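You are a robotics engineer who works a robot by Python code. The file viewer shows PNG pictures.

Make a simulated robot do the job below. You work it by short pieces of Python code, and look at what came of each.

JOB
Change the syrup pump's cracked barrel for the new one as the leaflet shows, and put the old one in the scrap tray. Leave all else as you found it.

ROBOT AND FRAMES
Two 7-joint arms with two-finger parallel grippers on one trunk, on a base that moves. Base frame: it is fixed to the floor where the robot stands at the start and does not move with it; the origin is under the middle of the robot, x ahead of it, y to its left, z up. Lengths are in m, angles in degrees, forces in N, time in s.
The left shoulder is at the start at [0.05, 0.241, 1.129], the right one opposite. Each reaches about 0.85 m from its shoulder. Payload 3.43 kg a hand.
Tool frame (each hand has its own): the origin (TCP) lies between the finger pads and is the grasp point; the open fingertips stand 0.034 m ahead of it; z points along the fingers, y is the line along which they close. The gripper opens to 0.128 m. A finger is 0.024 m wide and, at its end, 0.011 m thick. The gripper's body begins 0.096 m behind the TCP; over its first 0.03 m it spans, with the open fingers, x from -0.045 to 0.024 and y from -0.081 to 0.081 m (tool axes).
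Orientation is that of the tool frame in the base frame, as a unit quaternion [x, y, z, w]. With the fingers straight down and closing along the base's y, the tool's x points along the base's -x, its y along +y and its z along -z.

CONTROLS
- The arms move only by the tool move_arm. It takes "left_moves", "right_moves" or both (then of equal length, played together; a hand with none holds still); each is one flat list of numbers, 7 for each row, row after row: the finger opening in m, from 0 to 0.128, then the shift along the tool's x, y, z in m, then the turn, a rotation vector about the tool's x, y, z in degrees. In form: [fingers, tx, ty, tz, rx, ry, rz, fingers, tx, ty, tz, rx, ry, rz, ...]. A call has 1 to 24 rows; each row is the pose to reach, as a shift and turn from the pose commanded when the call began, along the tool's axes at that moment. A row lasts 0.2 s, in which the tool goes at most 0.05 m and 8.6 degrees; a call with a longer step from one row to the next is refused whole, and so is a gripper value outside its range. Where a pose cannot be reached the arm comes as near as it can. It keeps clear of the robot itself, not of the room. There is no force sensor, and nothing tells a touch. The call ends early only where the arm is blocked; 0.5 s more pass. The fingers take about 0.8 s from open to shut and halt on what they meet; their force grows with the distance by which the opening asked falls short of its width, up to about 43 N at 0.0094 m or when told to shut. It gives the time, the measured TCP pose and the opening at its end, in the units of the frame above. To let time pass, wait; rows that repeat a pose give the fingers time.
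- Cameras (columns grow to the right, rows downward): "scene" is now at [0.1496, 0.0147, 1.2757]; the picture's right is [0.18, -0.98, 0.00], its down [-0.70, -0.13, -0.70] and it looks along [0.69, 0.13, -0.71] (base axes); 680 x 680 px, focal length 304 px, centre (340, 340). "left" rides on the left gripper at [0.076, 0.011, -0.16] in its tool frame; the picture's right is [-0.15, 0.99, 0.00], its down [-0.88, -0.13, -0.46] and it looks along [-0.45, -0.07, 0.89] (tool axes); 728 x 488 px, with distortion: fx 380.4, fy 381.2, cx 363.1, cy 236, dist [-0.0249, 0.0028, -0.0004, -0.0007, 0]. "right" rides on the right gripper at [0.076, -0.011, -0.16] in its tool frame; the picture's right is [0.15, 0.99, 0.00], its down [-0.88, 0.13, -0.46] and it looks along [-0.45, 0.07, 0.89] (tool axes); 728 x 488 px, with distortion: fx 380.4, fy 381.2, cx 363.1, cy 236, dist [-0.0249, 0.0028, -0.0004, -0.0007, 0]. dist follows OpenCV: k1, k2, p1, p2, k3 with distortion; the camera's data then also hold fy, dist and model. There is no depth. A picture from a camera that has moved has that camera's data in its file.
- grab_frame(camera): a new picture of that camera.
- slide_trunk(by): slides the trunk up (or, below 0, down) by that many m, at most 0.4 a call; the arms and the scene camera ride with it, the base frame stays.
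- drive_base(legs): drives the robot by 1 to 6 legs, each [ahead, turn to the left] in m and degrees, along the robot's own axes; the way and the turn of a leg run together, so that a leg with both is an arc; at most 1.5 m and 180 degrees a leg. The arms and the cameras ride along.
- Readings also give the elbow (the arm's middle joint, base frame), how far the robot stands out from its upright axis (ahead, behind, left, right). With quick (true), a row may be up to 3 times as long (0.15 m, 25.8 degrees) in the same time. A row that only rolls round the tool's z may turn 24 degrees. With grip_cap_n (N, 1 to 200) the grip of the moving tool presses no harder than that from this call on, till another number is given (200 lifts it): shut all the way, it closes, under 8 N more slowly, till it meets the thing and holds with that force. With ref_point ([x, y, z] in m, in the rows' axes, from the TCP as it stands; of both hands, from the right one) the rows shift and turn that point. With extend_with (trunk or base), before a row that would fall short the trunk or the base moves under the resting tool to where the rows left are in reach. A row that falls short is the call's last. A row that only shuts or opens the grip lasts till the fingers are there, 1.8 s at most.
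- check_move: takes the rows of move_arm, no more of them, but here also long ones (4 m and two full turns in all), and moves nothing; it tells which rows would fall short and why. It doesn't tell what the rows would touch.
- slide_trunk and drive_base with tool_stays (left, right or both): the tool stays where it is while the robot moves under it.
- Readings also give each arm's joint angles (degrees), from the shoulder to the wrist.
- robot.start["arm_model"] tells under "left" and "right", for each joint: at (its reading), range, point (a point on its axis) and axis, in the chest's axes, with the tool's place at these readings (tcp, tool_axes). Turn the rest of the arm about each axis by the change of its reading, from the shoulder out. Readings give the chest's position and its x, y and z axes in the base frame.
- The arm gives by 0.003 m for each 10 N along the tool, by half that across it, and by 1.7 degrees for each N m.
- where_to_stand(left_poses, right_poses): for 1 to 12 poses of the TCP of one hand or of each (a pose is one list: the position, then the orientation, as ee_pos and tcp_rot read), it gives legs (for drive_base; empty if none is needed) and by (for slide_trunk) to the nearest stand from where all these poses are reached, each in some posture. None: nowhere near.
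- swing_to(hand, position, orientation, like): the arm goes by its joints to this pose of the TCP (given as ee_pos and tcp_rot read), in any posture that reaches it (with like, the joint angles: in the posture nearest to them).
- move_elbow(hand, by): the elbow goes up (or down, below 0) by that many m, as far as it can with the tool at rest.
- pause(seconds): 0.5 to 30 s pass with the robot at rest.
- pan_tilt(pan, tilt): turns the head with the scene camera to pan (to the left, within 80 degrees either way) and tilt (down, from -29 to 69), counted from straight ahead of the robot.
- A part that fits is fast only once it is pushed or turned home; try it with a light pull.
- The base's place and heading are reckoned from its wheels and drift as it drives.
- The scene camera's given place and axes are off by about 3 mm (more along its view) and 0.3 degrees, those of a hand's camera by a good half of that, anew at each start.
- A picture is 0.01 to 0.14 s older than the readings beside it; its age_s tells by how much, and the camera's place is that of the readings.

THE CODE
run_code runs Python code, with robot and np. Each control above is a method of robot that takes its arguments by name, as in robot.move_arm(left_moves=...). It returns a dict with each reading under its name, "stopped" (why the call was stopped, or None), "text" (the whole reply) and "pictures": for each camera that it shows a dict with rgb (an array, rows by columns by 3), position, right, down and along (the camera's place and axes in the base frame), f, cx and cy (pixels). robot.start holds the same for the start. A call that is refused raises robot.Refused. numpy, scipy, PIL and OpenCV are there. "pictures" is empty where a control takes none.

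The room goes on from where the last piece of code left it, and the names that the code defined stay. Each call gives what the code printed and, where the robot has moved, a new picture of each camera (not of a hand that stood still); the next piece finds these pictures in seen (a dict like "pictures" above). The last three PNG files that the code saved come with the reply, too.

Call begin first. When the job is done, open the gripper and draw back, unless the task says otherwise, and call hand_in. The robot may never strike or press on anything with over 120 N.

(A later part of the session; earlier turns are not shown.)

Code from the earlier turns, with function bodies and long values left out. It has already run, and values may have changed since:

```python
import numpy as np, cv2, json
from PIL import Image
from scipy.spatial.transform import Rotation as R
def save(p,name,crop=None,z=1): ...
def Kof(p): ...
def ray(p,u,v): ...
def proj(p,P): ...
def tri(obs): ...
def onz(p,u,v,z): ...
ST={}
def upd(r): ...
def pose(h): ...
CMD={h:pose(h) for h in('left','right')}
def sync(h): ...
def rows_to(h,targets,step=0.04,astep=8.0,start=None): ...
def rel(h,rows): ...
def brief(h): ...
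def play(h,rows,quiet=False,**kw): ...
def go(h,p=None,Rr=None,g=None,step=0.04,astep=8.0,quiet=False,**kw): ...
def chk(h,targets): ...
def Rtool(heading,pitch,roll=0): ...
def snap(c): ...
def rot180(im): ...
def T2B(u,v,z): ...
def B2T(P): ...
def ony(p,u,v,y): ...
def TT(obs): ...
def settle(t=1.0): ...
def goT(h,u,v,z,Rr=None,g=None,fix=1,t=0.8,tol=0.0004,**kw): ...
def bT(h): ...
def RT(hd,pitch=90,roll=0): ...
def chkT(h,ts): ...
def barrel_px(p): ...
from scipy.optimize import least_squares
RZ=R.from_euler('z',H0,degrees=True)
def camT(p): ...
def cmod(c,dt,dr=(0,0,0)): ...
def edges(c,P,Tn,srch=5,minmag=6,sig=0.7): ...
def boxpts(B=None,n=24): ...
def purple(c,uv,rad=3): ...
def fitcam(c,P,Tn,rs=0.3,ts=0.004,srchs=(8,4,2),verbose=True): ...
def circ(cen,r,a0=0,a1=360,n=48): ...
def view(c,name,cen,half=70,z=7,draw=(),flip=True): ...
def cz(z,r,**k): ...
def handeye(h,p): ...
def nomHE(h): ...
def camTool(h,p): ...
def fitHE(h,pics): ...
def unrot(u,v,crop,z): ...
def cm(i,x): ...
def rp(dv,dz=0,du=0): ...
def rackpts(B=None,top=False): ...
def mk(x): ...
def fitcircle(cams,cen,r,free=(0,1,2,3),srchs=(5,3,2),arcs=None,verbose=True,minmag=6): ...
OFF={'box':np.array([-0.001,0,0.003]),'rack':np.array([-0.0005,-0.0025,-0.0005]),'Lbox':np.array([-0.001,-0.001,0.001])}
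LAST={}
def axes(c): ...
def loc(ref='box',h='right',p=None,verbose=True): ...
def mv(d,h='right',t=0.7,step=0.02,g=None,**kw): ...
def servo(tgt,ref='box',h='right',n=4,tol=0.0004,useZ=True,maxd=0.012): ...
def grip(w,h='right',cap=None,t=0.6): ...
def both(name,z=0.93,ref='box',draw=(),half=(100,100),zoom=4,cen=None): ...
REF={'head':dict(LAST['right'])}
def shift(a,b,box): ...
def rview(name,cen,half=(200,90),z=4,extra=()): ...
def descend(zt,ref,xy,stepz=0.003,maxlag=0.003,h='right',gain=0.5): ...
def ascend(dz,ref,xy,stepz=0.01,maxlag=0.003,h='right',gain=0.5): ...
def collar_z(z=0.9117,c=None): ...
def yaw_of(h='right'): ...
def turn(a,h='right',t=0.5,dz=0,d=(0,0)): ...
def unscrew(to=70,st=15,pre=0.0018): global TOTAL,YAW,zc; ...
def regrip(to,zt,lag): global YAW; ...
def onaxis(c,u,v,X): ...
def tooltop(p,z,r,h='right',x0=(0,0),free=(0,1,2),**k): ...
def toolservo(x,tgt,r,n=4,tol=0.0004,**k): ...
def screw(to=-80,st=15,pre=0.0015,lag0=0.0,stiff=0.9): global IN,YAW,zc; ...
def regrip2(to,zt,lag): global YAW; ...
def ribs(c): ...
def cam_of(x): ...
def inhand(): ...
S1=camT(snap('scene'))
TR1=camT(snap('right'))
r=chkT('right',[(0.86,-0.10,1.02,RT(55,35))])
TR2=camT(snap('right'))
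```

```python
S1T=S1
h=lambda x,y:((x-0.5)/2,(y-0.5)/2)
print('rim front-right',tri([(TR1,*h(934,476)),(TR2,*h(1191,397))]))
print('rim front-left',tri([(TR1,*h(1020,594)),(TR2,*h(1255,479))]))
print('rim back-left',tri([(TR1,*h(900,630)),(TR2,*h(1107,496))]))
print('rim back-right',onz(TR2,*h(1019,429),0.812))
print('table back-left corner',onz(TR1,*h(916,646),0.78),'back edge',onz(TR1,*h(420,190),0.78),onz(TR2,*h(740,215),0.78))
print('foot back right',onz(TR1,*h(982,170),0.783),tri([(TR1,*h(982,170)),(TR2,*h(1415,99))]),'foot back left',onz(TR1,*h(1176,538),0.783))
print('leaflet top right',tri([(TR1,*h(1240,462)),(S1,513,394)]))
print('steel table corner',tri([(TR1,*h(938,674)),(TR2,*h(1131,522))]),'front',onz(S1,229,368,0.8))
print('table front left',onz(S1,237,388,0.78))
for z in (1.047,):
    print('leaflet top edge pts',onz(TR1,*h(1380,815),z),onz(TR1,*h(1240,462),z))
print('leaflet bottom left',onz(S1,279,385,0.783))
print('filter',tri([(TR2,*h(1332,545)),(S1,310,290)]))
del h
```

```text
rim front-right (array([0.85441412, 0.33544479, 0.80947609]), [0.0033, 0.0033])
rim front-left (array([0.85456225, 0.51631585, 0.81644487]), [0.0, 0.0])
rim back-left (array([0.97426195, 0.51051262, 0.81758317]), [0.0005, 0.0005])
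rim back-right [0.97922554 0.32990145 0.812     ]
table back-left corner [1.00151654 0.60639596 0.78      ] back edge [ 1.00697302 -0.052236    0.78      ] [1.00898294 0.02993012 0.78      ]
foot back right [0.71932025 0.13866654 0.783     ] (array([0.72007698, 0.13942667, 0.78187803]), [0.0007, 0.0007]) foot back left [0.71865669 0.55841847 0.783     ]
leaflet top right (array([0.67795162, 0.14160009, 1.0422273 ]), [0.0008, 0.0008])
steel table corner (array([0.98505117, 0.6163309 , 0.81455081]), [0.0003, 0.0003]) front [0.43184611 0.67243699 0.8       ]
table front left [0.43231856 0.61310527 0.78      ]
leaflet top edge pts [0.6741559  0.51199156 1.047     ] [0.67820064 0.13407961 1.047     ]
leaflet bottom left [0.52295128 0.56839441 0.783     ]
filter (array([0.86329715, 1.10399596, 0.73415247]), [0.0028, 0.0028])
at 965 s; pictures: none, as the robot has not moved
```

```python
AM=robot.start['arm_model']
def chestT(dz=0,du=0):
    cp=np.array(ST['chest position']);ca=np.array(ST['chest axes']).T
    return RZ.inv().apply(cp)+[du,0,dz], RZ.inv().as_matrix()@ca
def fk(hh,q,ch=None):
    m=AM[hh];cp,ca=ch or chestT()
    P=np.array(m['point']+[m['tcp']],float);A=np.array(m['axis'],float);T=np.array(m['tool_axes'],float)
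    for i in range(7):
        Rr=R.from_rotvec(A[i]/np.linalg.norm(A[i])*np.radians(q[i]-m['at'][i])).as_matrix()
        P[i+1:]=(P[i+1:]-P[i])@Rr.T+P[i];A[i+1:]=A[i+1:]@Rr.T;T=T@Rr.T
    return P@ca.T+cp,(T@ca.T).T
P,T=fk('left',ST['left_joint angles']);print(np.round(P,3),B2T(pose('left')[0]),B2T(ST['left_elbow']))
print(np.round((R.from_matrix(T)*(RZ.inv()*pose('left')[1]).inv()).as_rotvec(degrees=True),2))
LF=np.array([[0.52+(0.678-0.52)*s,v,0.78+(1.045-0.78)*s] for s in np.linspace(0,1,15) for v in np.linspace(0.14,0.57,44)])
def segd(a,b,Q):
    t=np.clip((Q-a)@(b-a)/((b-a)@(b-a)),0,1);return np.linalg.norm(Q-(a+t[:,None]*(b-a)),axis=1).min()
def clear(P,T):
    cam=P[7]+T@np.array([0.076,0.0,-0.16])
    return dict(up=segd(P[1],P[3],LF),fore=min(segd(P[3],P[4],LF),segd(P[4],P[5],LF)),wr=segd(P[5],P[7],LF),cam=np.linalg.norm(LF-cam,axis=1).min())
def ik(hh,p,Rt,q0,ch,ez=None):
    lo,hi=np.array(AM[hh]['range']).T
    def f(q):
        P,T=fk(hh,q,ch)
        r=np.r_[(P[7]-p)*100,(R.from_matrix(T)*Rt.inv()).as_rotvec()*20]
        return np.r_[r,(P[3,2]-ez)*3] if ez is not None else np.r_[r,(q-q0)*1e-4]
    s=least_squares(f,np.clip(q0,lo+3,hi-3),bounds=(lo+2,hi-2),max_nfev=60)
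    return s.x,np.linalg.norm(s.fun[:6])
def RTT(hd,pitch=90,roll=0): return Rtool(hd,pitch,roll)
q0=np.array([60,40,60,60,90,-80,0.])
for dz in (0,0.09):
  for hd,pit,p in [(50,60,(0.895,0.40,0.825)),(50,70,(0.895,0.40,0.825)),(40,65,(0.895,0.39,0.825)),(50,75,(0.895,0.39,0.825))]:
    for ez in (1.15,1.3):
        ch=chestT(dz);q,e=ik('left',np.array(p),RTT(hd,pit),q0,ch,ez)
        P,T=fk('left',q,ch);print(dz,hd,pit,np.round(q),round(e,3),np.round(P[3],3),{k:round(v,3) for k,v in clear(P,T).items()})
```

```text
[[0.313 0.127 1.133]
 [0.313 0.191 1.133]
 [0.317 0.284 1.14 ]
 [0.342 0.498 1.167]
 [0.409 0.435 1.2  ]
 [0.523 0.274 1.252]
 [0.526 0.242 1.207]
 [0.535 0.139 1.059]] [0.5351 0.1393 1.059 ] [0.3413 0.5001 1.1679]
[-0.1   0.04  0.05]
0 50 60 [  96.   43. -123.   67.   74.  -59.   86.] 0.001 [0.554 0.387 1.149] {'up': np.float64(0.162), 'fore': np.float64(0.048), 'wr': np.float64(0.142), 'cam': np.float64(0.167)}
0 50 60 [ 106.   35. -145.   67.   88.  -49.   88.] 0.008 [0.568 0.36  1.188] {'up': np.float64(0.18), 'fore': np.float64(0.068), 'wr': np.float64(0.142), 'cam': np.float64(0.167)}
0 50 70 [  86.   43. -102.   56.   77.  -69.   69.] 0.032 [0.554 0.387 1.114] {'up': np.float64(0.142), 'fore': np.float64(0.041), 'wr': np.float64(0.165), 'cam': np.float64(0.166)}
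0 50 70 [  99.   38. -131.   56.   96.  -58.   70.] 0.054 [0.566 0.37  1.16 ] {'up': np.float64(0.161), 'fore': np.float64(0.069), 'wr': np.float64(0.165), 'cam': np.float64(0.166)}
0 40 65 [  87.   47. -103.   67.   70.  -64.   68.] 0.037 [0.538 0.404 1.115] {'up': np.float64(0.156), 'fore': np.float64(0.033), 'wr': np.float64(0.141), 'cam': np.float64(0.152)}
0 40 65 [ 100.   43. -129.   67.   85.  -53.   71.] 0.082 [0.552 0.388 1.163] {'up': np.float64(0.173), 'fore': np.float64(0.058), 'wr': np.float64(0.141), 'cam': np.float64(0.152)}
0 50 75 [  87.   40. -102.   50.   84.  -70.   64.] 0.024 [0.563 0.375 1.115] {'up': np.float64(0.135), 'fore': np.float64(0.047), 'wr': np.float64(0.178), 'cam': np.float64(0.167)}
0 50 75 [  96.   37. -123.   51.   99.  -63.   64.] 0.056 [0.571 0.365 1.147] {'up': np.float64(0.148), 'fore': np.float64(0.068), 'wr': np.float64(0.178), 'cam': np.float64(0.166)}
0.09 50 60 [  74.   41. -100.   57.   57.  -59.   84.] 0.0 [0.552 0.376 1.15 ] {'up': np.float64(0.164), 'fore': np.float64(0.045), 'wr': np.float64(0.142), 'cam': np.float64(0.167)}
0.09 50 60 [ 71.  41. -95.  57.  55. -60.  83.] 0.016 [0.549 0.377 1.142] {'up': np.float64(0.162), 'fore': np.float64(0.041), 'wr': np.float64(0.142), 'cam': np.float64(0.167)}
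0.09 50 70 [ 70.  38. -86.  46.  65. -64.  66.] 0.003 [0.557 0.363 1.135] {'up': np.float64(0.151), 'fore': np.float64(0.05), 'wr': np.float64(0.165), 'cam': np.float64(0.166)}
0.09 50 70 [  83.   35. -120.   46.   90.  -53.   69.] 0.048 [0.574 0.354 1.181] {'up': np.float64(0.171), 'fore': np.float64(0.079), 'wr': np.float64(0.165), 'cam': np.float64(0.166)}
0.09 40 65 [ 68.  43. -86.  57.  58. -60.  66.] 0.015 [0.54  0.385 1.134] {'up': np.float64(0.165), 'fore': np.float64(0.039), 'wr': np.float64(0.141), 'cam': np.float64(0.152)}
0.09 40 65 [  85.   39. -122.   57.   79.  -47.   72.] 0.049 [0.563 0.373 1.19 ] {'up': np.float64(0.185), 'fore': np.float64(0.07), 'wr': np.float64(0.141), 'cam': np.float64(0.152)}
0.09 50 75 [ 65.  33. -67.  39.  58. -71.  57.] 0.005 [0.562 0.344 1.116] {'up': np.float64(0.136), 'fore': np.float64(0.042), 'wr': np.float64(0.178), 'cam': np.float64(0.167)}
0.09 50 75 [  82.   32. -119.   39.   99.  -56.   61.] 0.021 [0.581 0.341 1.177] {'up': np.float64(0.163), 'fore': np.float64(0.085), 'wr': np.float64(0.178), 'cam': np.float64(0.166)}
at 965 s; pictures: none, as the robot has not moved
```

```python
import time
def rodr(a,th):
    K=np.array([[0,-a[2],a[1]],[a[2],0,-a[0]],[-a[1],a[0],0]]);return np.eye(3)+np.sin(th)*K+(1-np.cos(th))*K@K
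_M={k:(np.array(AM[k]['point']+[AM[k]['tcp']],float),np.array([np.array(a)/np.linalg.norm(a) for a in AM[k]['axis']]),np.array(AM[k]['tool_axes'],float),np.array(AM[k]['at']),np.array(AM[k]['range'])) for k in ('left','right')}
def fkA(hh,q,ch):
    P0,A0,T0,at,_=_M[hh];cp,ca=ch;P=P0.copy();A=A0.copy();T=T0.copy()
    for i in range(7):
        Rr=rodr(A[i],np.radians(q[i]-at[i]));P[i+1:]=(P[i+1:]-P[i])@Rr.T+P[i];A[i+1:]=A[i+1:]@Rr.T;T=T@Rr.T
    return P@ca.T+cp,(T@ca.T).T,A@ca.T
def jac(P,A): return np.vstack([np.cross(A,P[7]-P[:7]).T,A.T*0.2])
def ik2(hh,p,Rm,q,ch,n=40,up=0.0):
    lo,hi=_M[hh][4].T;q=np.array(q,float)
    for it in range(n):
        P,T,A=fkA(hh,q,ch);e=np.r_[p-P[7],0.2*R.from_matrix(Rm@T.T).as_rotvec()];J=jac(P,A)
        Jp=J.T@np.linalg.inv(J@J.T+1e-5*np.eye(6));dq=Jp@e
        if up and it<n-6:
            g=np.r_[np.cross(A[:3],P[3]-P[:3])[:,2],0,0,0,0];dq+=(np.eye(7)-Jp@J)@g*up
        dq=np.degrees(dq);dq*=min(1,20/(abs(dq).max()+1e-9));q=np.clip(q+dq,lo+3,hi-3)
    P,T,A=fkA(hh,q,ch);return q,np.linalg.norm(np.r_[p-P[7],0.2*R.from_matrix(Rm@T.T).as_rotvec()]),P,T
rng=np.random.default_rng(0);t0=time.time()
for dz,du in [(0,0),(0.09,0),(0.09,0.03)]:
  for hd,pit,p in [(50,60,(0.895,0.40,0.825)),(50,70,(0.895,0.40,0.825)),(55,78,(0.89,0.39,0.825))]:
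    ch=chestT(dz,du);best={}
    for q0 in ([100,35,-135,60,90,-55,80],[-60,140,45,60,90,-55,80],[100,35,-135,60,-90,55,-100],[-60,140,45,60,-90,55,-100],[130,30,130,60,140,-55,80]):
        q,e,P,T=ik2('left',np.array(p),RTT(hd,pit).as_matrix(),q0,ch,n=40,up=3.0)
        if e<0.003: print(dz,du,hd,pit,np.round(q),np.round(P[3],3),'fore',round(clear(P,T)['fore'],3))
print(time.time()-t0)
```

```text
0 0 55 78 [ 101.   31. -144.   47.  122.  -59.   61.] [0.584 0.339 1.17 ] fore 0.088
0 0 55 78 [ 101.   31. -144.   47.  -58.   59. -119.] [0.584 0.339 1.17 ] fore 0.088
0.09 0 50 60 [  92.   31. -144.   57.   86.  -41.   91.] [0.586 0.34  1.217] fore 0.083
0.09 0 50 60 [  92.   31. -144.   57.  -94.   41.  -89.] [0.586 0.34  1.217] fore 0.083
0.09 0 50 70 [  90.   30. -144.   46.  112.  -44.   67.] [0.59  0.332 1.209] fore 0.097
0.09 0 50 70 [  90.   30. -144.   46.  -68.   44. -113.] [0.59  0.332 1.209] fore 0.097
0.09 0 55 78 [  87.   26. -144.   34.  128.  -53.   57.] [0.596 0.316 1.193] fore 0.102
0.09 0 55 78 [  87.   26. -144.   34.  -52.   53. -123.] [0.596 0.316 1.193] fore 0.102
0.09 0.03 50 60 [  95.   36. -144.   68.   76.  -43.  100.] [0.602 0.363 1.231] fore 0.09
0.09 0.03 50 60 [  95.   36. -144.   68. -104.   43.  -80.] [0.602 0.363 1.231] fore 0.09
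1.5685749053955078
at 965 s; pictures: none, as the robot has not moved
```

```python
upd(robot.pan_tilt(pan=-10,tilt=48))
goT('right',0.80,-0.15,1.06,RT(15,75),fix=0,t=0.5)
goT('right',0.78,-0.28,1.04,RT(-5),g=0.053,fix=0,t=0.5)
goT('right',0.75,-0.38,1.03,RT(-5),fix=0,t=0.5)
r=chkT('right',[(0.825,-0.441,0.99,RT(-5)),(0.825,-0.441,0.925,RT(-5))])
if 'every' in r['text']:
    goT('right',0.825,-0.441,0.985,RT(-5),fix=0,t=0.8)
    servo([0.8248,-0.445,0.98],'rack')
    rview('a.png',[0.825,-0.445,0.89],(110,110),4)
```

```text
right T [ 0.7985 -0.155   1.0577] err mm [-1.5 -5.  -2.3] rot err [ 0.08  0.28 -0.19] grip 0.0 J [105.5, 27.1, -84.1, 86.7, -87.3, 93.0, -134.8] elb [ 0.58 -0.42  1.22] t 968.9
right T [ 0.7809 -0.2871  1.0392] err mm [ 0.9 -7.1 -0.8] rot err [-0.13  0.1  -0.07] grip 0.0532 J [104.1, 38.4, -85.7, 80.2, -81.0, 104.8, -131.9] elb [ 0.56 -0.47  1.2 ] t 970.6
right T [ 0.7496 -0.3843  1.0291] err mm [-0.4 -4.3 -0.9] rot err [-0.13  0.1  -0.19] grip 0.0532 J [103.4, 54.1, -85.9, 87.8, -82.5, 105.3, -140.3] elb [ 0.5  -0.53  1.18] t 972.1
every row is in reach
right T [ 0.8245 -0.4453  0.9834] err mm [-0.5 -4.3 -1.6] rot err [-0.26  0.19 -0.07] grip 0.0532 J [98.3, 46.5, -88.1, 62.2, -88.7, 99.8, -159.4] elb [ 0.53 -0.5   1.17] t 974.0
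 loc rack [ 0.8249 -0.4455  0.9842] tilt [-0.07  0.09  0.06] good 136 / 160 dt [ 0.4 -1.9 -1. ] cmd [ 0.825 -0.441  0.985] read [ 0.8245 -0.4453  0.9834]
 loc rack [ 0.8255 -0.4451  0.9798] tilt [-0.06  0.07  0.07] good 133 / 160 dt [-0.3 -1.5 -0.9] cmd [ 0.8249 -0.4405  0.9808] read [ 0.8256 -0.4434  0.9788]
 loc rack [ 0.8247 -0.444   0.9799] tilt [-0.09  0.12  0.02] good 125 / 160 dt [ 0.2 -0.7  0.1] cmd [ 0.8244 -0.4404  0.981 ] read [ 0.8248 -0.4438  0.9794]
 loc rack [ 0.8245 -0.4452  0.9797] tilt [-0.01  0.1   0.05] good 131 / 160 dt [-0.1 -1.5 -0.5] cmd [ 0.8245 -0.4412  0.9811] read [ 0.8249 -0.4443  0.9794]
at 978 s; pictures: scene, right, a.png
```

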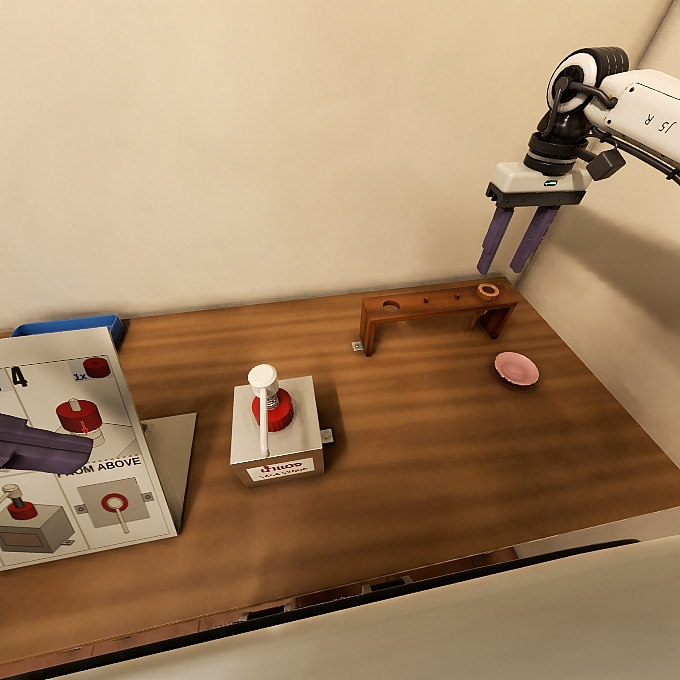

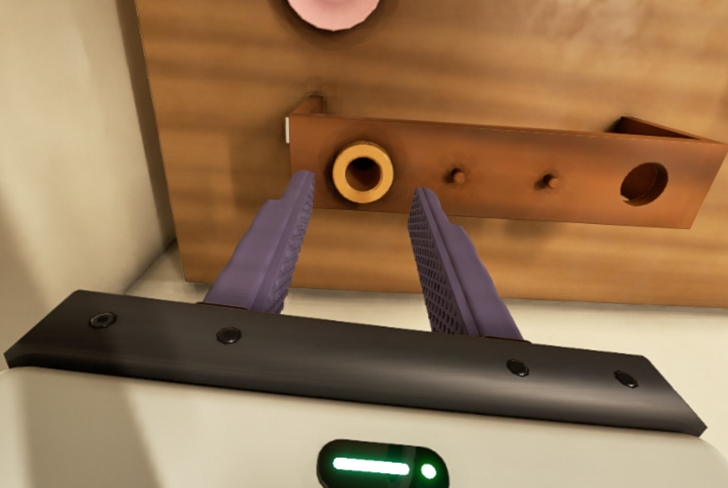

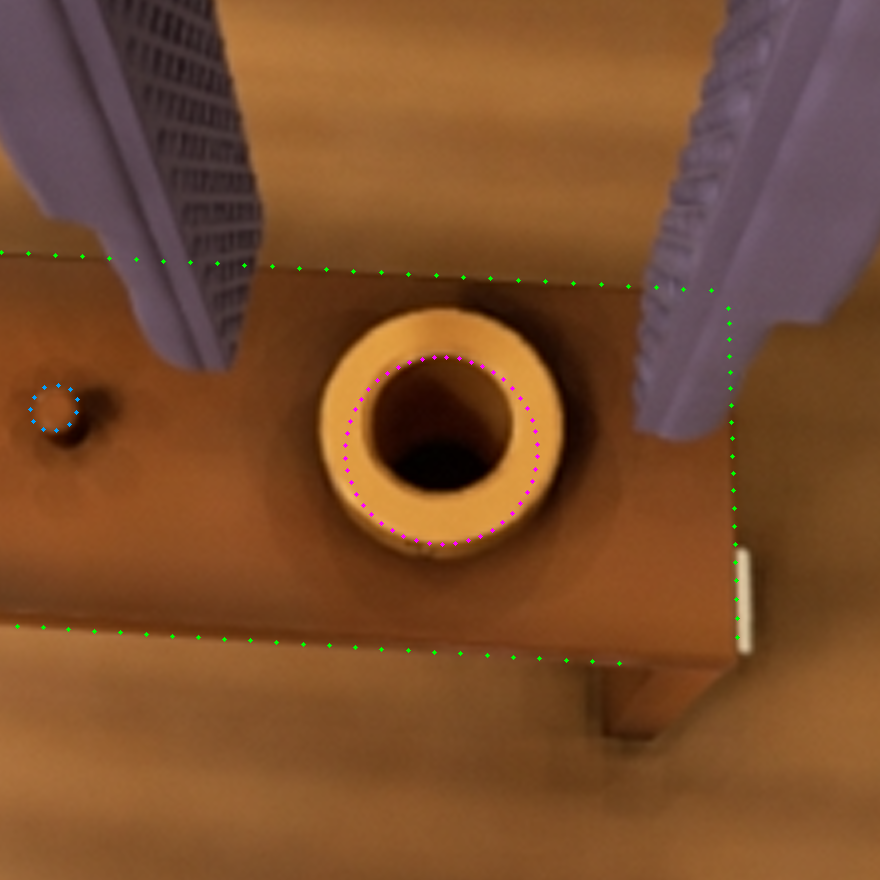

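```python
OB=np.array([0.8247,-0.445])
ok=descend(0.934,'rack',OB,stepz=0.016,maxlag=0.004)
servo([*OB,0.9238],'rack',maxd=0.02)
grip(0.0,cap=25,t=0.8)
loc('rack');REF['oldb2']=dict(LAST['right'])
ok=ascend(0.05,'rack',OB,stepz=0.0125,maxlag=0.003)
print(shift(REF['oldb2']['c']['rgb'],LAST['right']['c']['rgb'],(335,160,392,215)))
rview('a.png',[0.825,-0.445,0.91],(110,110),4)
```

```text
loc rack [ 0.8244 -0.4436  0.9636] tilt [-0.43  0.09 -0.05] good 116 / 160 dt [-0.2  1.9  0.4] cmd [ 0.8246 -0.4411  0.9651] read [ 0.8239 -0.4436  0.9624]
   lag mm -0.2
 loc rack [ 0.8251 -0.4455  0.9472] tilt [-0.47  0.17 -0.06] good 107 / 160 dt [-0.5  0.9  0.1] cmd [ 0.8247 -0.4418  0.9491] read [ 0.8261 -0.4459  0.9467]
   lag mm -0.5
 loc rack [ 0.8253 -0.4463  0.9333] tilt [-0.43  0.11 -0.06] good 105 / 160 dt [-0.6 -0.6  0.4] cmd [ 0.8245 -0.4415  0.9354] read [ 0.8248 -0.4459  0.9329]
   lag mm -0.7
 loc rack [ 0.8253 -0.4463  0.9333] tilt [-0.43  0.11 -0.06] good 104 / 160 dt [-0.6 -0.6  0.4] cmd [ 0.8245 -0.4415  0.9354] read [ 0.8248 -0.4459  0.9329]
 loc rack [ 0.824  -0.4434  0.9238] tilt [-0.49  0.12 -0.1 ] good 101 / 160 dt [ 0.  -1.  -0.3] cmd [ 0.8239 -0.4402  0.9259] read [ 0.8224 -0.443   0.9221]
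 loc rack [ 0.8246 -0.4457  0.9238] tilt [-0.5   0.08 -0.09] good 100 / 160 dt [-0.1  1.5  1.3] cmd [ 0.8244 -0.4415  0.9259] read [ 0.8244 -0.4465  0.9221]
 loc rack [ 0.8248 -0.4445  0.925 ] tilt [-0.57  0.07 -0.11] good 102 / 160 dt [-0.5 -0.1 -0.3] cmd [ 0.8245 -0.4409  0.9259] read [ 0.8239 -0.4442  0.9243]
 loc rack [ 0.8246 -0.4459  0.9234] tilt [-0.53  0.05 -0.1 ] good 99 / 160 dt [-0.4  0.8 -0.2] cmd [ 0.8244 -0.4413  0.9249] read [ 0.8246 -0.4449  0.9235]
 grip 0.0385
 loc rack [ 0.8246 -0.4459  0.9235] tilt [-0.53  0.04 -0.11] good 102 / 160 dt [-0.4  0.7 -0.3] cmd [ 0.8244 -0.4413  0.9249] read [ 0.8247 -0.4449  0.9237]
 loc rack [ 0.8243 -0.4448  0.9365] tilt [-0.27  0.16 -0.01] good 105 / 160 dt [ 1.  -1.4  1. ] cmd [ 0.8245 -0.4408  0.9374] read [ 0.8245 -0.4447  0.9368]
   lag mm -0.4
 loc rack [ 0.8251 -0.4454  0.9482] tilt [-0.22  0.07  0.  ] good 104 / 160 dt [-0.9 -1.4 -1.4] cmd [ 0.8247 -0.4409  0.9499] read [ 0.8253 -0.4448  0.948 ]
   lag mm 0.3
 loc rack [ 0.8247 -0.4445  0.9596] tilt [0.   0.04 0.03] good 110 / 160 dt [ 0.9 -1.  -1.4] cmd [ 0.8245 -0.4407  0.9624] read [ 0.8243 -0.444   0.9598]
   lag mm 1.4
 loc rack [ 0.8246 -0.4453  0.9723] tilt [-0.    0.15  0.04] good 116 / 160 dt [-0.3 -1.8 -1. ] cmd [ 0.8245 -0.441   0.9749] read [ 0.8236 -0.4454  0.9726]
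   lag mm 1.2
(array([ 0.  , -0.83]), 0.91)
at 994 s; pictures: scene, right, a.png
```

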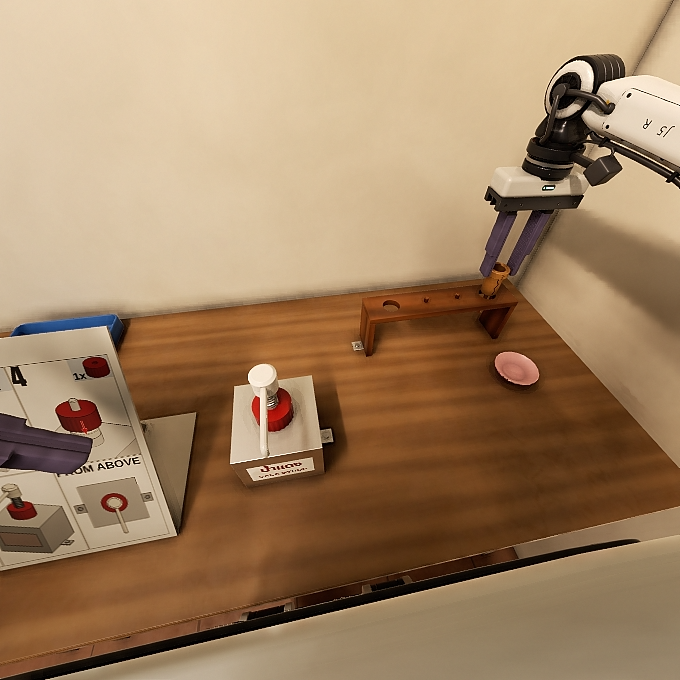

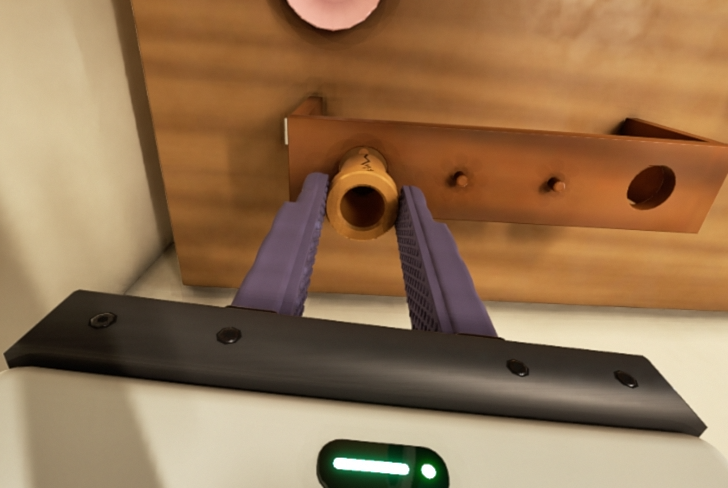

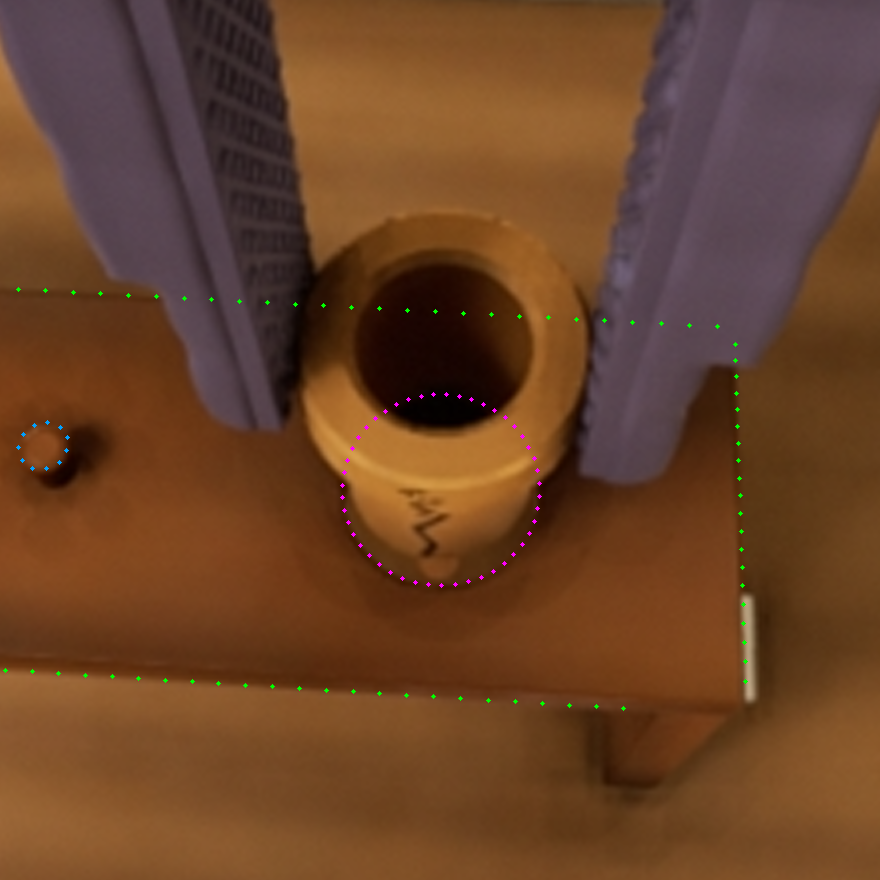

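```python
c=B2T(CMD['right'][0])
r=chkT('right',[(c[0],c[1],1.01,RT(-5)),(c[0],c[1],1.055,RT(-5)),(0.73,-0.36,1.075,RT(-5))])
if 'every' in r['text']:
    mv([0,0,1.055-c[2]],step=0.015,t=0.6);loc('rack')
    print(ST['right_grip_width'])
    if LAST['right']['pos'][2]>1.045:
        goT('right',0.73,-0.36,1.075,RT(-5),fix=0,t=0.5,step=0.025)
        goT('right',0.70,-0.22,1.10,RT(0),fix=0,t=0.8,step=0.025)
pl=camT(snap('left'));Image.fromarray(rot180(cv2.resize(pl['rgb'],None,fx=2,fy=2,interpolation=cv2.INTER_CUBIC))).save('a.png')
```

```text
every row is in reach
 loc rack [ 0.8255 -0.4462  1.0523] tilt [-0.11  0.12  0.05] good 117 / 160 dt [ 0.4 -0.3 -0.6] cmd [ 0.8245 -0.441   1.055 ] read [ 0.8246 -0.4446  1.0518]
0.0385
right T [ 0.7288 -0.3641  1.0753] err mm [-1.2 -4.1  0.3] rot err [-0.26  0.19 -0.07] grip 0.0385 J [112.4, 52.5, -89.2, 89.6, -76.0, 108.6, -135.9] elb [ 0.5  -0.53  1.21] t 998.6
right T [ 0.6992 -0.2241  1.0982] err mm [-0.8 -4.1 -1.8] rot err [ 0.09  0.13 -0.2 ] grip 0.0385 J [116.8, 37.0, -89.5, 94.3, -66.6, 104.5, -119.8] elb [ 0.54 -0.47  1.25] t 1001.0
at 1001 s; pictures: scene, right, a.png
```

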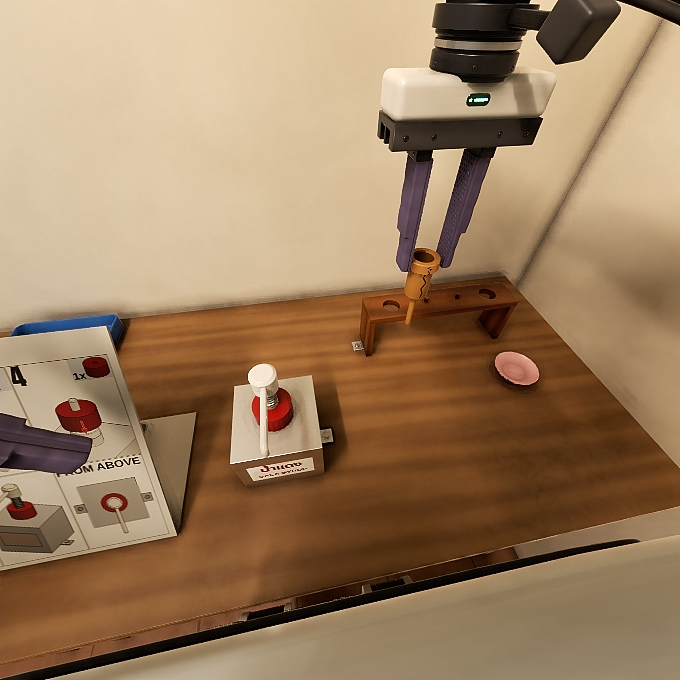

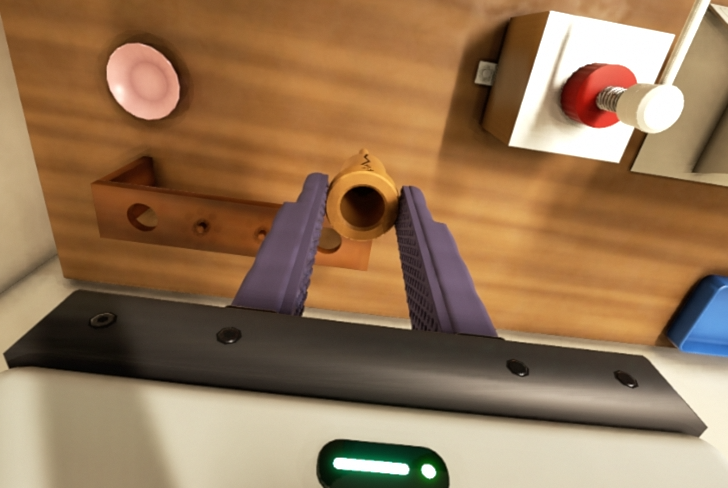

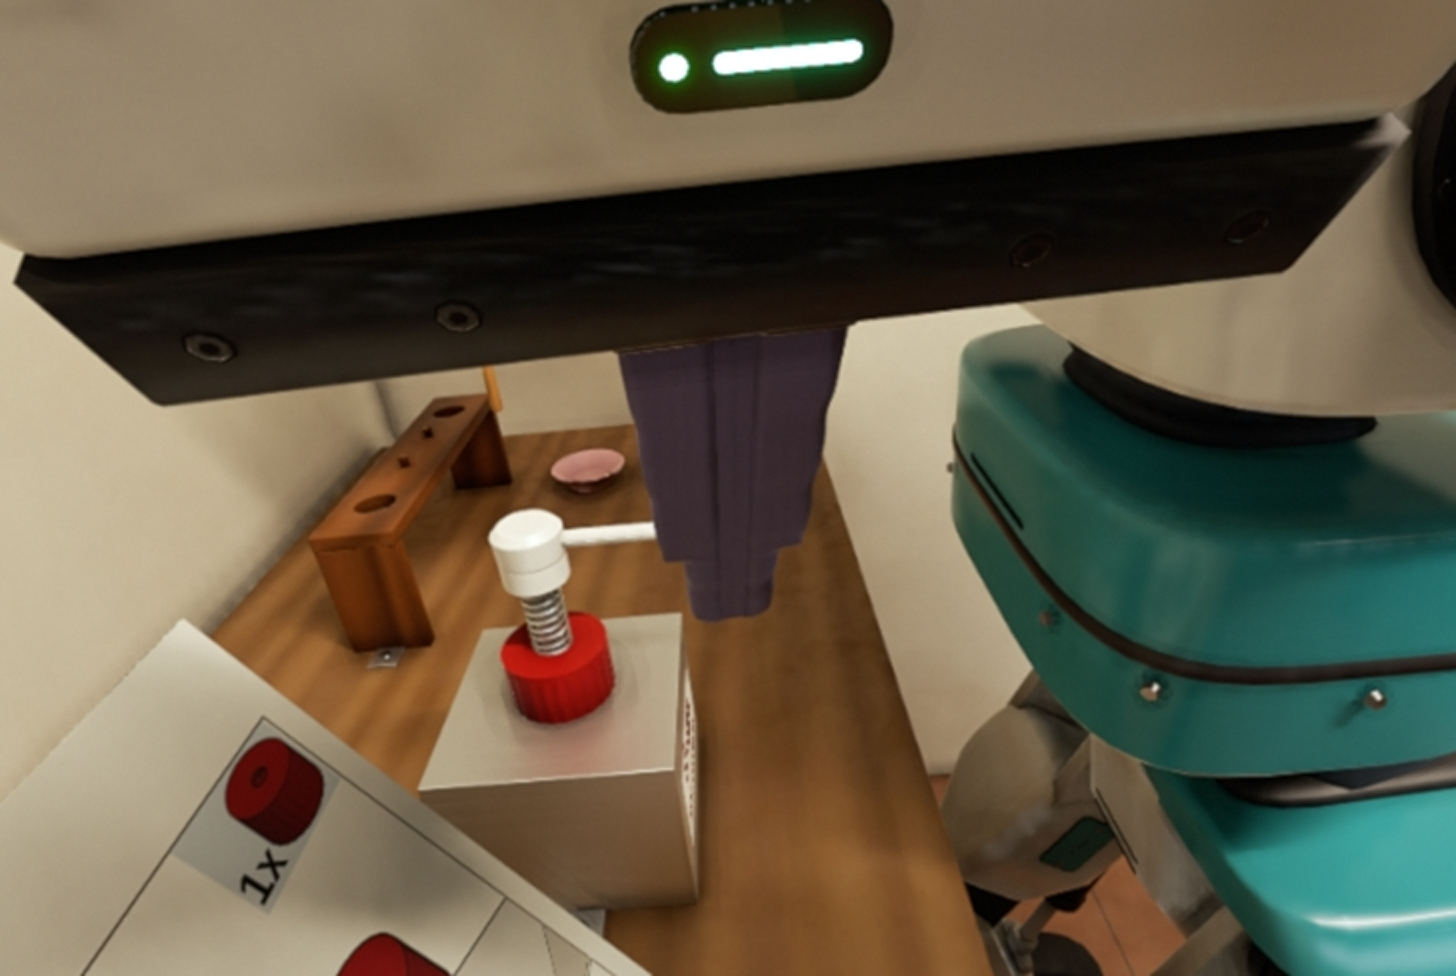

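```python
r=upd(robot.slide_trunk(by=0.09));print(r['text']);settle(0.8)
sync('left');sync('right');bT('left');bT('right')
ch=chestT();print(ch[0])
def RB(Rt): return RZ*Rt
def sim(hh,path,q,up=0.5,n=8,show=True):
    out=[]
    for (p0,R0),(p1,R1) in zip(path[:-1],path[1:]):
        rv=(R0.inv()*R1).as_rotvec()
        for i in range(0 if not out else 1,n+1):
            s=i/n;p=np.array(p0)*(1-s)+np.array(p1)*s;Rm=(R0*R.from_rotvec(rv*s)).as_matrix()
            q,e,P,T=ik2(hh,p,Rm,q,ch,n=14 if out else 40,up=up);cl=clear(P,T);out.append(q)
            if show and (i%(n//2)==0 or e>0.002): print(np.round(p,3),np.round(q),'e',round(e,4),'elb',np.round(P[3],2),'cl',[round(float(v),3) for v in cl.values()])
    return out
for roll,q0 in ((0,[90,30,-144,46,112,-44,67]),(180,[90,30,-144,46,112,-44,-113])):
    print('roll',roll)
    path=[((0.895,0.40,0.825),RTT(50,72,roll)),((0.87,0.37,1.0),RTT(50,72,roll)),((0.80,0.20,1.13),RTT(0,72,roll)),((0.72,0.05,1.15),RTT(-30,50,roll)),((0.70,-0.03,1.15),RTT(-60,18,roll))]
    qs=sim('left',path,q0,n=4)
```

```text
clock: 1002.6
left_ee_pos: [0.4493, 0.3247, 1.1492]
left_tcp_rot: [0.501, 0.812, -0.158, 0.255]
left_grip_width: 0.0002
left_joint angles: [-19.0, 94.9, 47.4, 138.3, 132.2, -74.3, -30.1]
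left_elbow: [0.1361, 0.5889, 1.2584]
right_ee_pos: [0.733, 0.048, 1.1874]
right_tcp_rot: [-0.184, 0.983, 0.001, -0.001]
right_grip_width: 0.0385
right_joint angles: [117.7, 37.1, -90.6, 94.4, -66.0, 103.9, -120.0]
right_elbow: [0.6701, -0.2342, 1.3428]
trunk travel left (down, up): [-0.395, 0.006]
robot x, y, heading: [0.2627, 0.0503, 20.8]
stands out: [0.486, 0.28, 0.613, 0.473]
chest position: [0.2632, 0.0494, 1.2232]
chest axes: [[0.9336, 0.3583, -0.0002], [-0.3583, 0.9336, 0.0], [0.0001, 0.0001, 1.0]]
head pan, tilt: [-10.0, 48.0]
left T [0.5374 0.1396 1.1502] err mm [0. 0. 0.] rot err [0. 0. 0.] grip 0.0002 J [-18.9, 95.0, 47.5, 138.3, 132.3, -74.3, -30.1] elb [0.34 0.5  1.26] t 1003.4
right T [ 0.7    -0.222   1.1884] err mm [0. 0. 0.] rot err [0. 0. 0.] grip 0.0385 J [117.7, 37.0, -90.5, 94.3, -66.0, 104.0, -120.0] elb [ 0.54 -0.46  1.35] t 1003.4
[ 0.26294921 -0.05009803  1.2232    ]
roll 0
[0.895 0.4   0.825] [  90.   29. -144.   43.  116.  -46.   62.] e 0.0004 elb [0.59 0.33 1.21] cl [0.182, 0.099, 0.17, 0.166]
[0.883 0.385 0.912] [ 105.   35. -144.   61.  108.  -52.   71.] e 0.0008 elb [0.57 0.36 1.28] cl [0.255, 0.159, 0.173, 0.127]
[0.87 0.37 1.  ] [ 118.   38. -144.   70.  107.  -61.   73.] e 0.001 elb [0.55 0.37 1.33] cl [0.312, 0.222, 0.179, 0.142]
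[0.835 0.285 1.065] [ 133.   39. -144.   89.  108.  -60.   60.] e 0.0021 elb [0.51 0.38 1.38] cl [0.367, 0.262, 0.157, 0.157]
[0.818 0.243 1.098] [ 139.   38. -144.   94.  113.  -60.   51.] e 0.0028 elb [0.49 0.37 1.4 ] cl [0.383, 0.287, 0.15, 0.184]
[0.8  0.2  1.13] [ 145.   35. -144.   97.  120.  -59.   40.] e 0.0035 elb [0.48 0.36 1.43] cl [0.394, 0.315, 0.15, 0.215]
[0.78  0.163 1.135] [ 149.   35. -144.  107.  117.  -51.   42.] e 0.0058 elb [0.46 0.36 1.44] cl [0.4, 0.309, 0.138, 0.211]
[0.76  0.125 1.14 ] [ 153.   35. -144.  116.  113.  -43.   44.] e 0.0079 elb [0.45 0.36 1.45] cl [0.403, 0.306, 0.13, 0.209]
[0.74  0.088 1.145] [ 157.   33. -144.  123.  108.  -35.   48.] e 0.0102 elb [0.44 0.35 1.46] cl [0.403, 0.305, 0.136, 0.208]
[0.72 0.05 1.15] [ 160.   30. -144.  128.   99.  -26.   55.] e 0.0117 elb [0.43 0.33 1.48] cl [0.403, 0.304, 0.154, 0.208]
[0.715 0.03  1.15 ] [ 157.   35. -144.  133.   76.  -19.   68.] e 0.0147 elb [0.43 0.36 1.46] cl [0.403, 0.287, 0.169, 0.189]
[0.71 0.01 1.15] [ 151.   40. -144.  135.   45.  -16.   88.] e 0.0036 elb [0.45 0.38 1.43] cl [0.402, 0.26, 0.169, 0.161]
[ 0.7  -0.03  1.15] [ 124.   54. -128.  134.    1.  -13.  101.] e 0.0 elb [0.49 0.43 1.32] cl [0.337, 0.2, 0.163, 0.107]
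roll 180
[0.895 0.4   0.825] [  90.   29. -144.   43.  116.  -46. -118.] e 0.0004 elb [0.59 0.33 1.21] cl [0.182, 0.099, 0.17, 0.236]
[0.883 0.385 0.912] [ 105.   35. -144.   61.  108.  -52. -109.] e 0.0008 elb [0.57 0.36 1.28] cl [0.255, 0.159, 0.173, 0.224]
[0.87 0.37 1.  ] [ 118.   38. -144.   70.  107.  -61. -107.] e 0.001 elb [0.55 0.37 1.33] cl [0.312, 0.222, 0.179, 0.245]
[0.835 0.285 1.065] [ 133.   39. -144.   89.  108.  -60. -120.] e 0.0021 elb [0.51 0.38 1.38] cl [0.367, 0.262, 0.157, 0.265]
[0.818 0.243 1.098] [ 139.   38. -144.   94.  113.  -60. -129.] e 0.0028 elb [0.49 0.37 1.4 ] cl [0.383, 0.287, 0.15, 0.281]
[0.8  0.2  1.13] [ 145.   35. -144.   97.  120.  -59. -140.] e 0.0035 elb [0.48 0.36 1.43] cl [0.394, 0.315, 0.15, 0.3]
[0.78  0.163 1.135] [ 149.   35. -144.  107.  117.  -51. -138.] e 0.0058 elb [0.46 0.36 1.44] cl [0.4, 0.309, 0.138, 0.291]
[0.76  0.125 1.14 ] [ 153.   35. -144.  116.  113.  -43. -136.] e 0.0079 elb [0.45 0.36 1.45] cl [0.403, 0.306, 0.13, 0.285]
[0.74  0.088 1.145] [ 157.   33. -144.  123.  108.  -35. -132.] e 0.0102 elb [0.44 0.35 1.46] cl [0.403, 0.305, 0.136, 0.286]
[0.72 0.05 1.15] [ 160.   30. -144.  128.   99.  -26. -125.] e 0.0117 elb [0.43 0.33 1.48] cl [0.403, 0.304, 0.154, 0.291]
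[0.715 0.03  1.15 ] [ 157.   35. -144.  133.   76.  -19. -112.] e 0.0147 elb [0.43 0.36 1.46] cl [0.403, 0.287, 0.168, 0.286]
[0.71 0.01 1.15] [ 151.   40. -144.  135.   45.  -16.  -92.] e 0.0036 elb [0.45 0.38 1.43] cl [0.402, 0.26, 0.169, 0.269]
[ 0.7  -0.03  1.15] [ 124.   54. -128.  134.    1.  -13.  -79.] e 0.0 elb [0.49 0.43 1.32] cl [0.337, 0.2, 0.163, 0.238]
at 1003 s; pictures: scene, right, left
```

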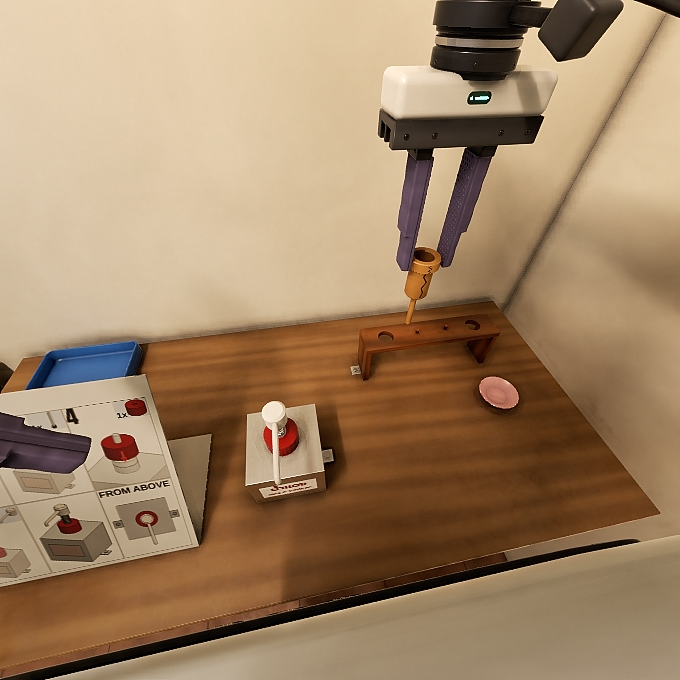

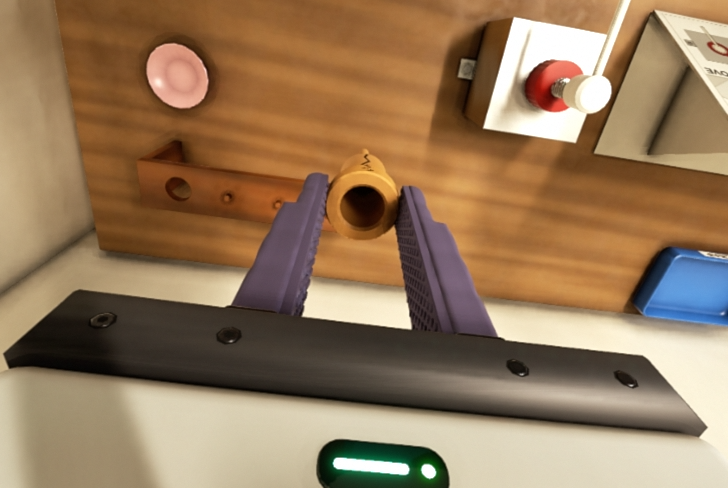

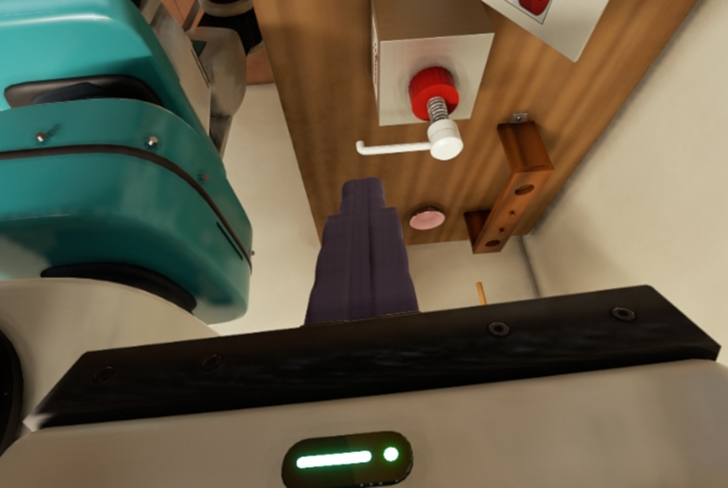

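```python
goT('right',0.70,-0.30,1.16,RT(-10),fix=0,t=0.5,step=0.025)
r=chkT('left',[(0.56,0.14,1.27,RT(-80,50)),(0.64,0.12,1.28,RT(-60,45))])
if 'every' in r['text']:
    goT('left',0.56,0.14,1.27,RT(-80,50),fix=0,t=0.5);goT('left',0.64,0.12,1.28,RT(-60,45),fix=0,t=0.8)
ch=chestT();qa=np.array(ST['left_joint angles'])
for q0 in ([140,70,-120,120,120,-50,-10],[140,70,-120,120,60,-50,60]):
    qb,e,P,T=ik2('left',np.array([0.66,0.12,1.28]),RTT(-50,45).as_matrix(),q0,ch);print(np.round(qb),e)
for s in np.linspace(0,1,7):
    P,T,A=fkA('left',qa*(1-s)+qb*s,ch);print(np.round(P[3],2),np.round(P[5],2),np.round(P[7],2),[round(float(v),2) for v in clear(P,T).values()])
```

```text
right T [ 0.6995 -0.3013  1.1592] err mm [-0.5 -1.3 -0.8] rot err [-0.23 -0.02  0.19] grip 0.0385 J [115.4, 49.2, -92.2, 99.0, -70.7, 104.3, -118.7] elb [ 0.51 -0.52  1.32] t 1005.2
every row is in reach
left T [0.5601 0.1384 1.2695] err mm [ 0.1 -1.6 -0.5] rot err [-0.15 -0.07 -0.32] grip 0.0002 J [-11.7, 106.0, 53.5, 121.7, 147.6, -78.3, -28.5] elb [0.35 0.48 1.32] t 1006.9
left T [0.6394 0.1211 1.2787] err mm [-0.6  1.1 -1.3] rot err [ 0.02 -0.14 -0.31] grip 0.0002 J [-14.1, 112.1, 51.5, 120.5, 137.0, -62.5, -11.7] elb [0.36 0.47 1.35] t 1008.7
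[ 155.   68. -114.  122.  125.  -64.    6.] 3.1538649436458307e-16
[ 152.   68. -111.  122.  124.  -65.    7.] 1.2975076225937672e-16
[0.36 0.47 1.35] [0.56 0.27 1.44] [0.64 0.12 1.28] [0.4, 0.41, 0.24, 0.32]
[0.31 0.49 1.31] [0.53 0.33 1.44] [0.65 0.18 1.29] [0.4, 0.41, 0.25, 0.32]
[0.31 0.5  1.26] [0.53 0.36 1.42] [0.65 0.21 1.29] [0.4, 0.39, 0.25, 0.31]
[0.33 0.5  1.23] [0.54 0.36 1.4 ] [0.65 0.19 1.29] [0.39, 0.37, 0.25, 0.29]
[0.37 0.5  1.24] [0.56 0.33 1.41] [0.66 0.15 1.29] [0.36, 0.35, 0.24, 0.29]
[0.4  0.49 1.28] [0.56 0.28 1.43] [0.65 0.12 1.28] [0.37, 0.36, 0.24, 0.3]
[0.39 0.47 1.34] [0.55 0.25 1.45] [0.66 0.12 1.28] [0.4, 0.41, 0.24, 0.32]
at 1009 s; pictures: scene, right, left
```

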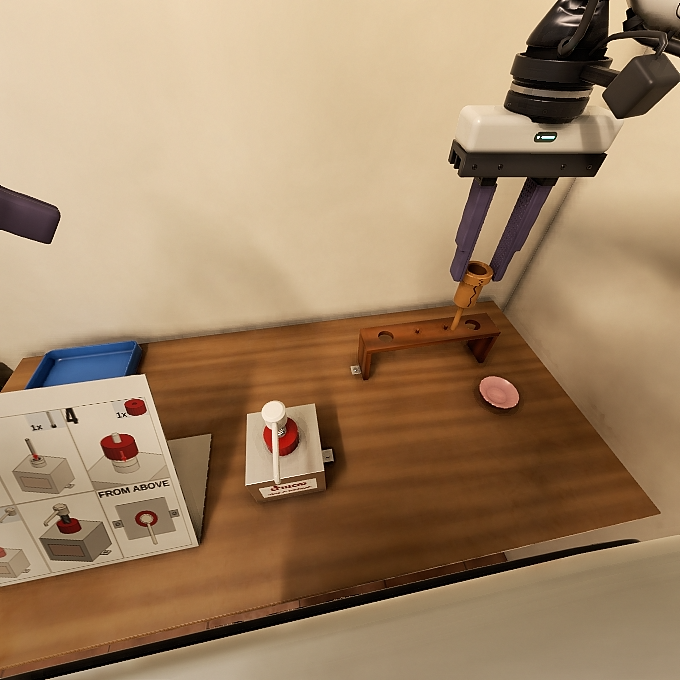

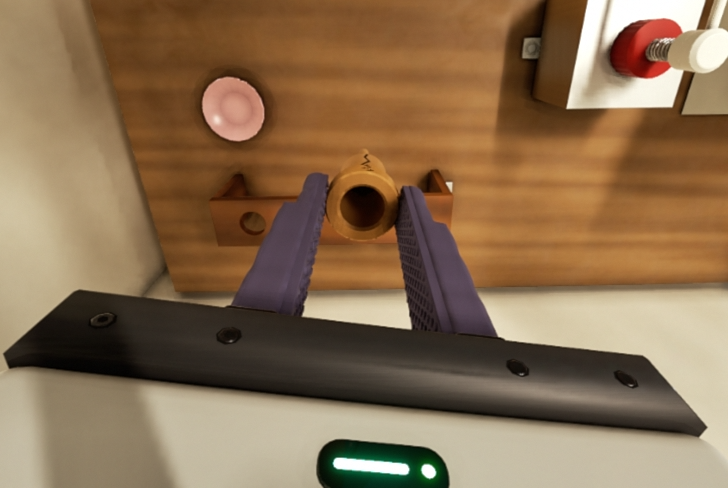

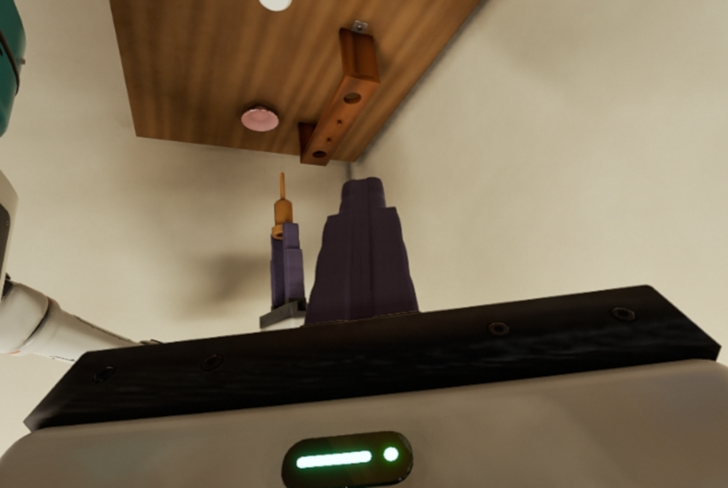

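```python
LC=camT(snap('left'));RP=B2T(pose('right')[0]);RR=RZ.inv()*pose('right')[1]
Rg=RT(-50,45)
r=upd(robot.swing_to(hand='left',position=list(map(float,T2B(0.66,0.12,1.28))),orientation=list(map(float,Rg.as_quat())),like=[150,68,-111,122,124,-65,7]))
print(r['stopped']);settle(0.6);sync('left');bT('left')
r=chkT('left',[(0.78,0.26,1.20,RT(0,65)),(0.86,0.36,1.12,RT(50,72)),(0.885,0.385,0.95,RT(50,72)),(0.885,0.385,0.825,RT(50,72))])
def lc():
    P,T,A=fkA('left',np.array(ST['left_joint angles']),chestT());c=clear(P,T);print('   clearance',{k:round(float(v),3) for k,v in c.items()},'chest z',ST['chest position'][2]);return c
if ST['left_joint angles'][0]>90:
    goT('left',0.78,0.26,1.20,RT(0,65),fix=0,t=0.5);lc()
    goT('left',0.86,0.36,1.12,RT(50,72),fix=0,t=0.8);lc()
```

```text
None
left T [0.6611 0.1199 1.2801] err mm [0. 0. 0.] rot err [0. 0. 0.] grip 0.0002 J [143.8, 69.3, -102.4, 121.9, 121.0, -66.9, 8.4] elb [0.39 0.47 1.32] t 1014.9
every row is in reach
left T [0.7763 0.262  1.199 ] err mm [-3.7  2.  -1. ] rot err [-0.14  0.18 -0.17] grip 0.0002 J [140.9, 56.5, -120.6, 101.8, 102.0, -79.2, 40.6] elb [0.44 0.44 1.36] t 1017.4
   clearance {'up': 0.388, 'fore': 0.361, 'wr': 0.183, 'cam': 0.269} chest z 1.2229
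left T [0.8613 0.3604 1.1178] err mm [ 1.3  0.4 -2.2] rot err [ 0.3  -0.04 -0.18] grip 0.0002 J [122.2, 42.6, -124.0, 69.1, 98.1, -82.5, 70.8] elb [0.52 0.39 1.34] t 1020.0
   clearance {'up': 0.334, 'fore': 0.301, 'wr': 0.196, 'cam': 0.226} chest z 1.223
at 1020 s; pictures: scene, left
```

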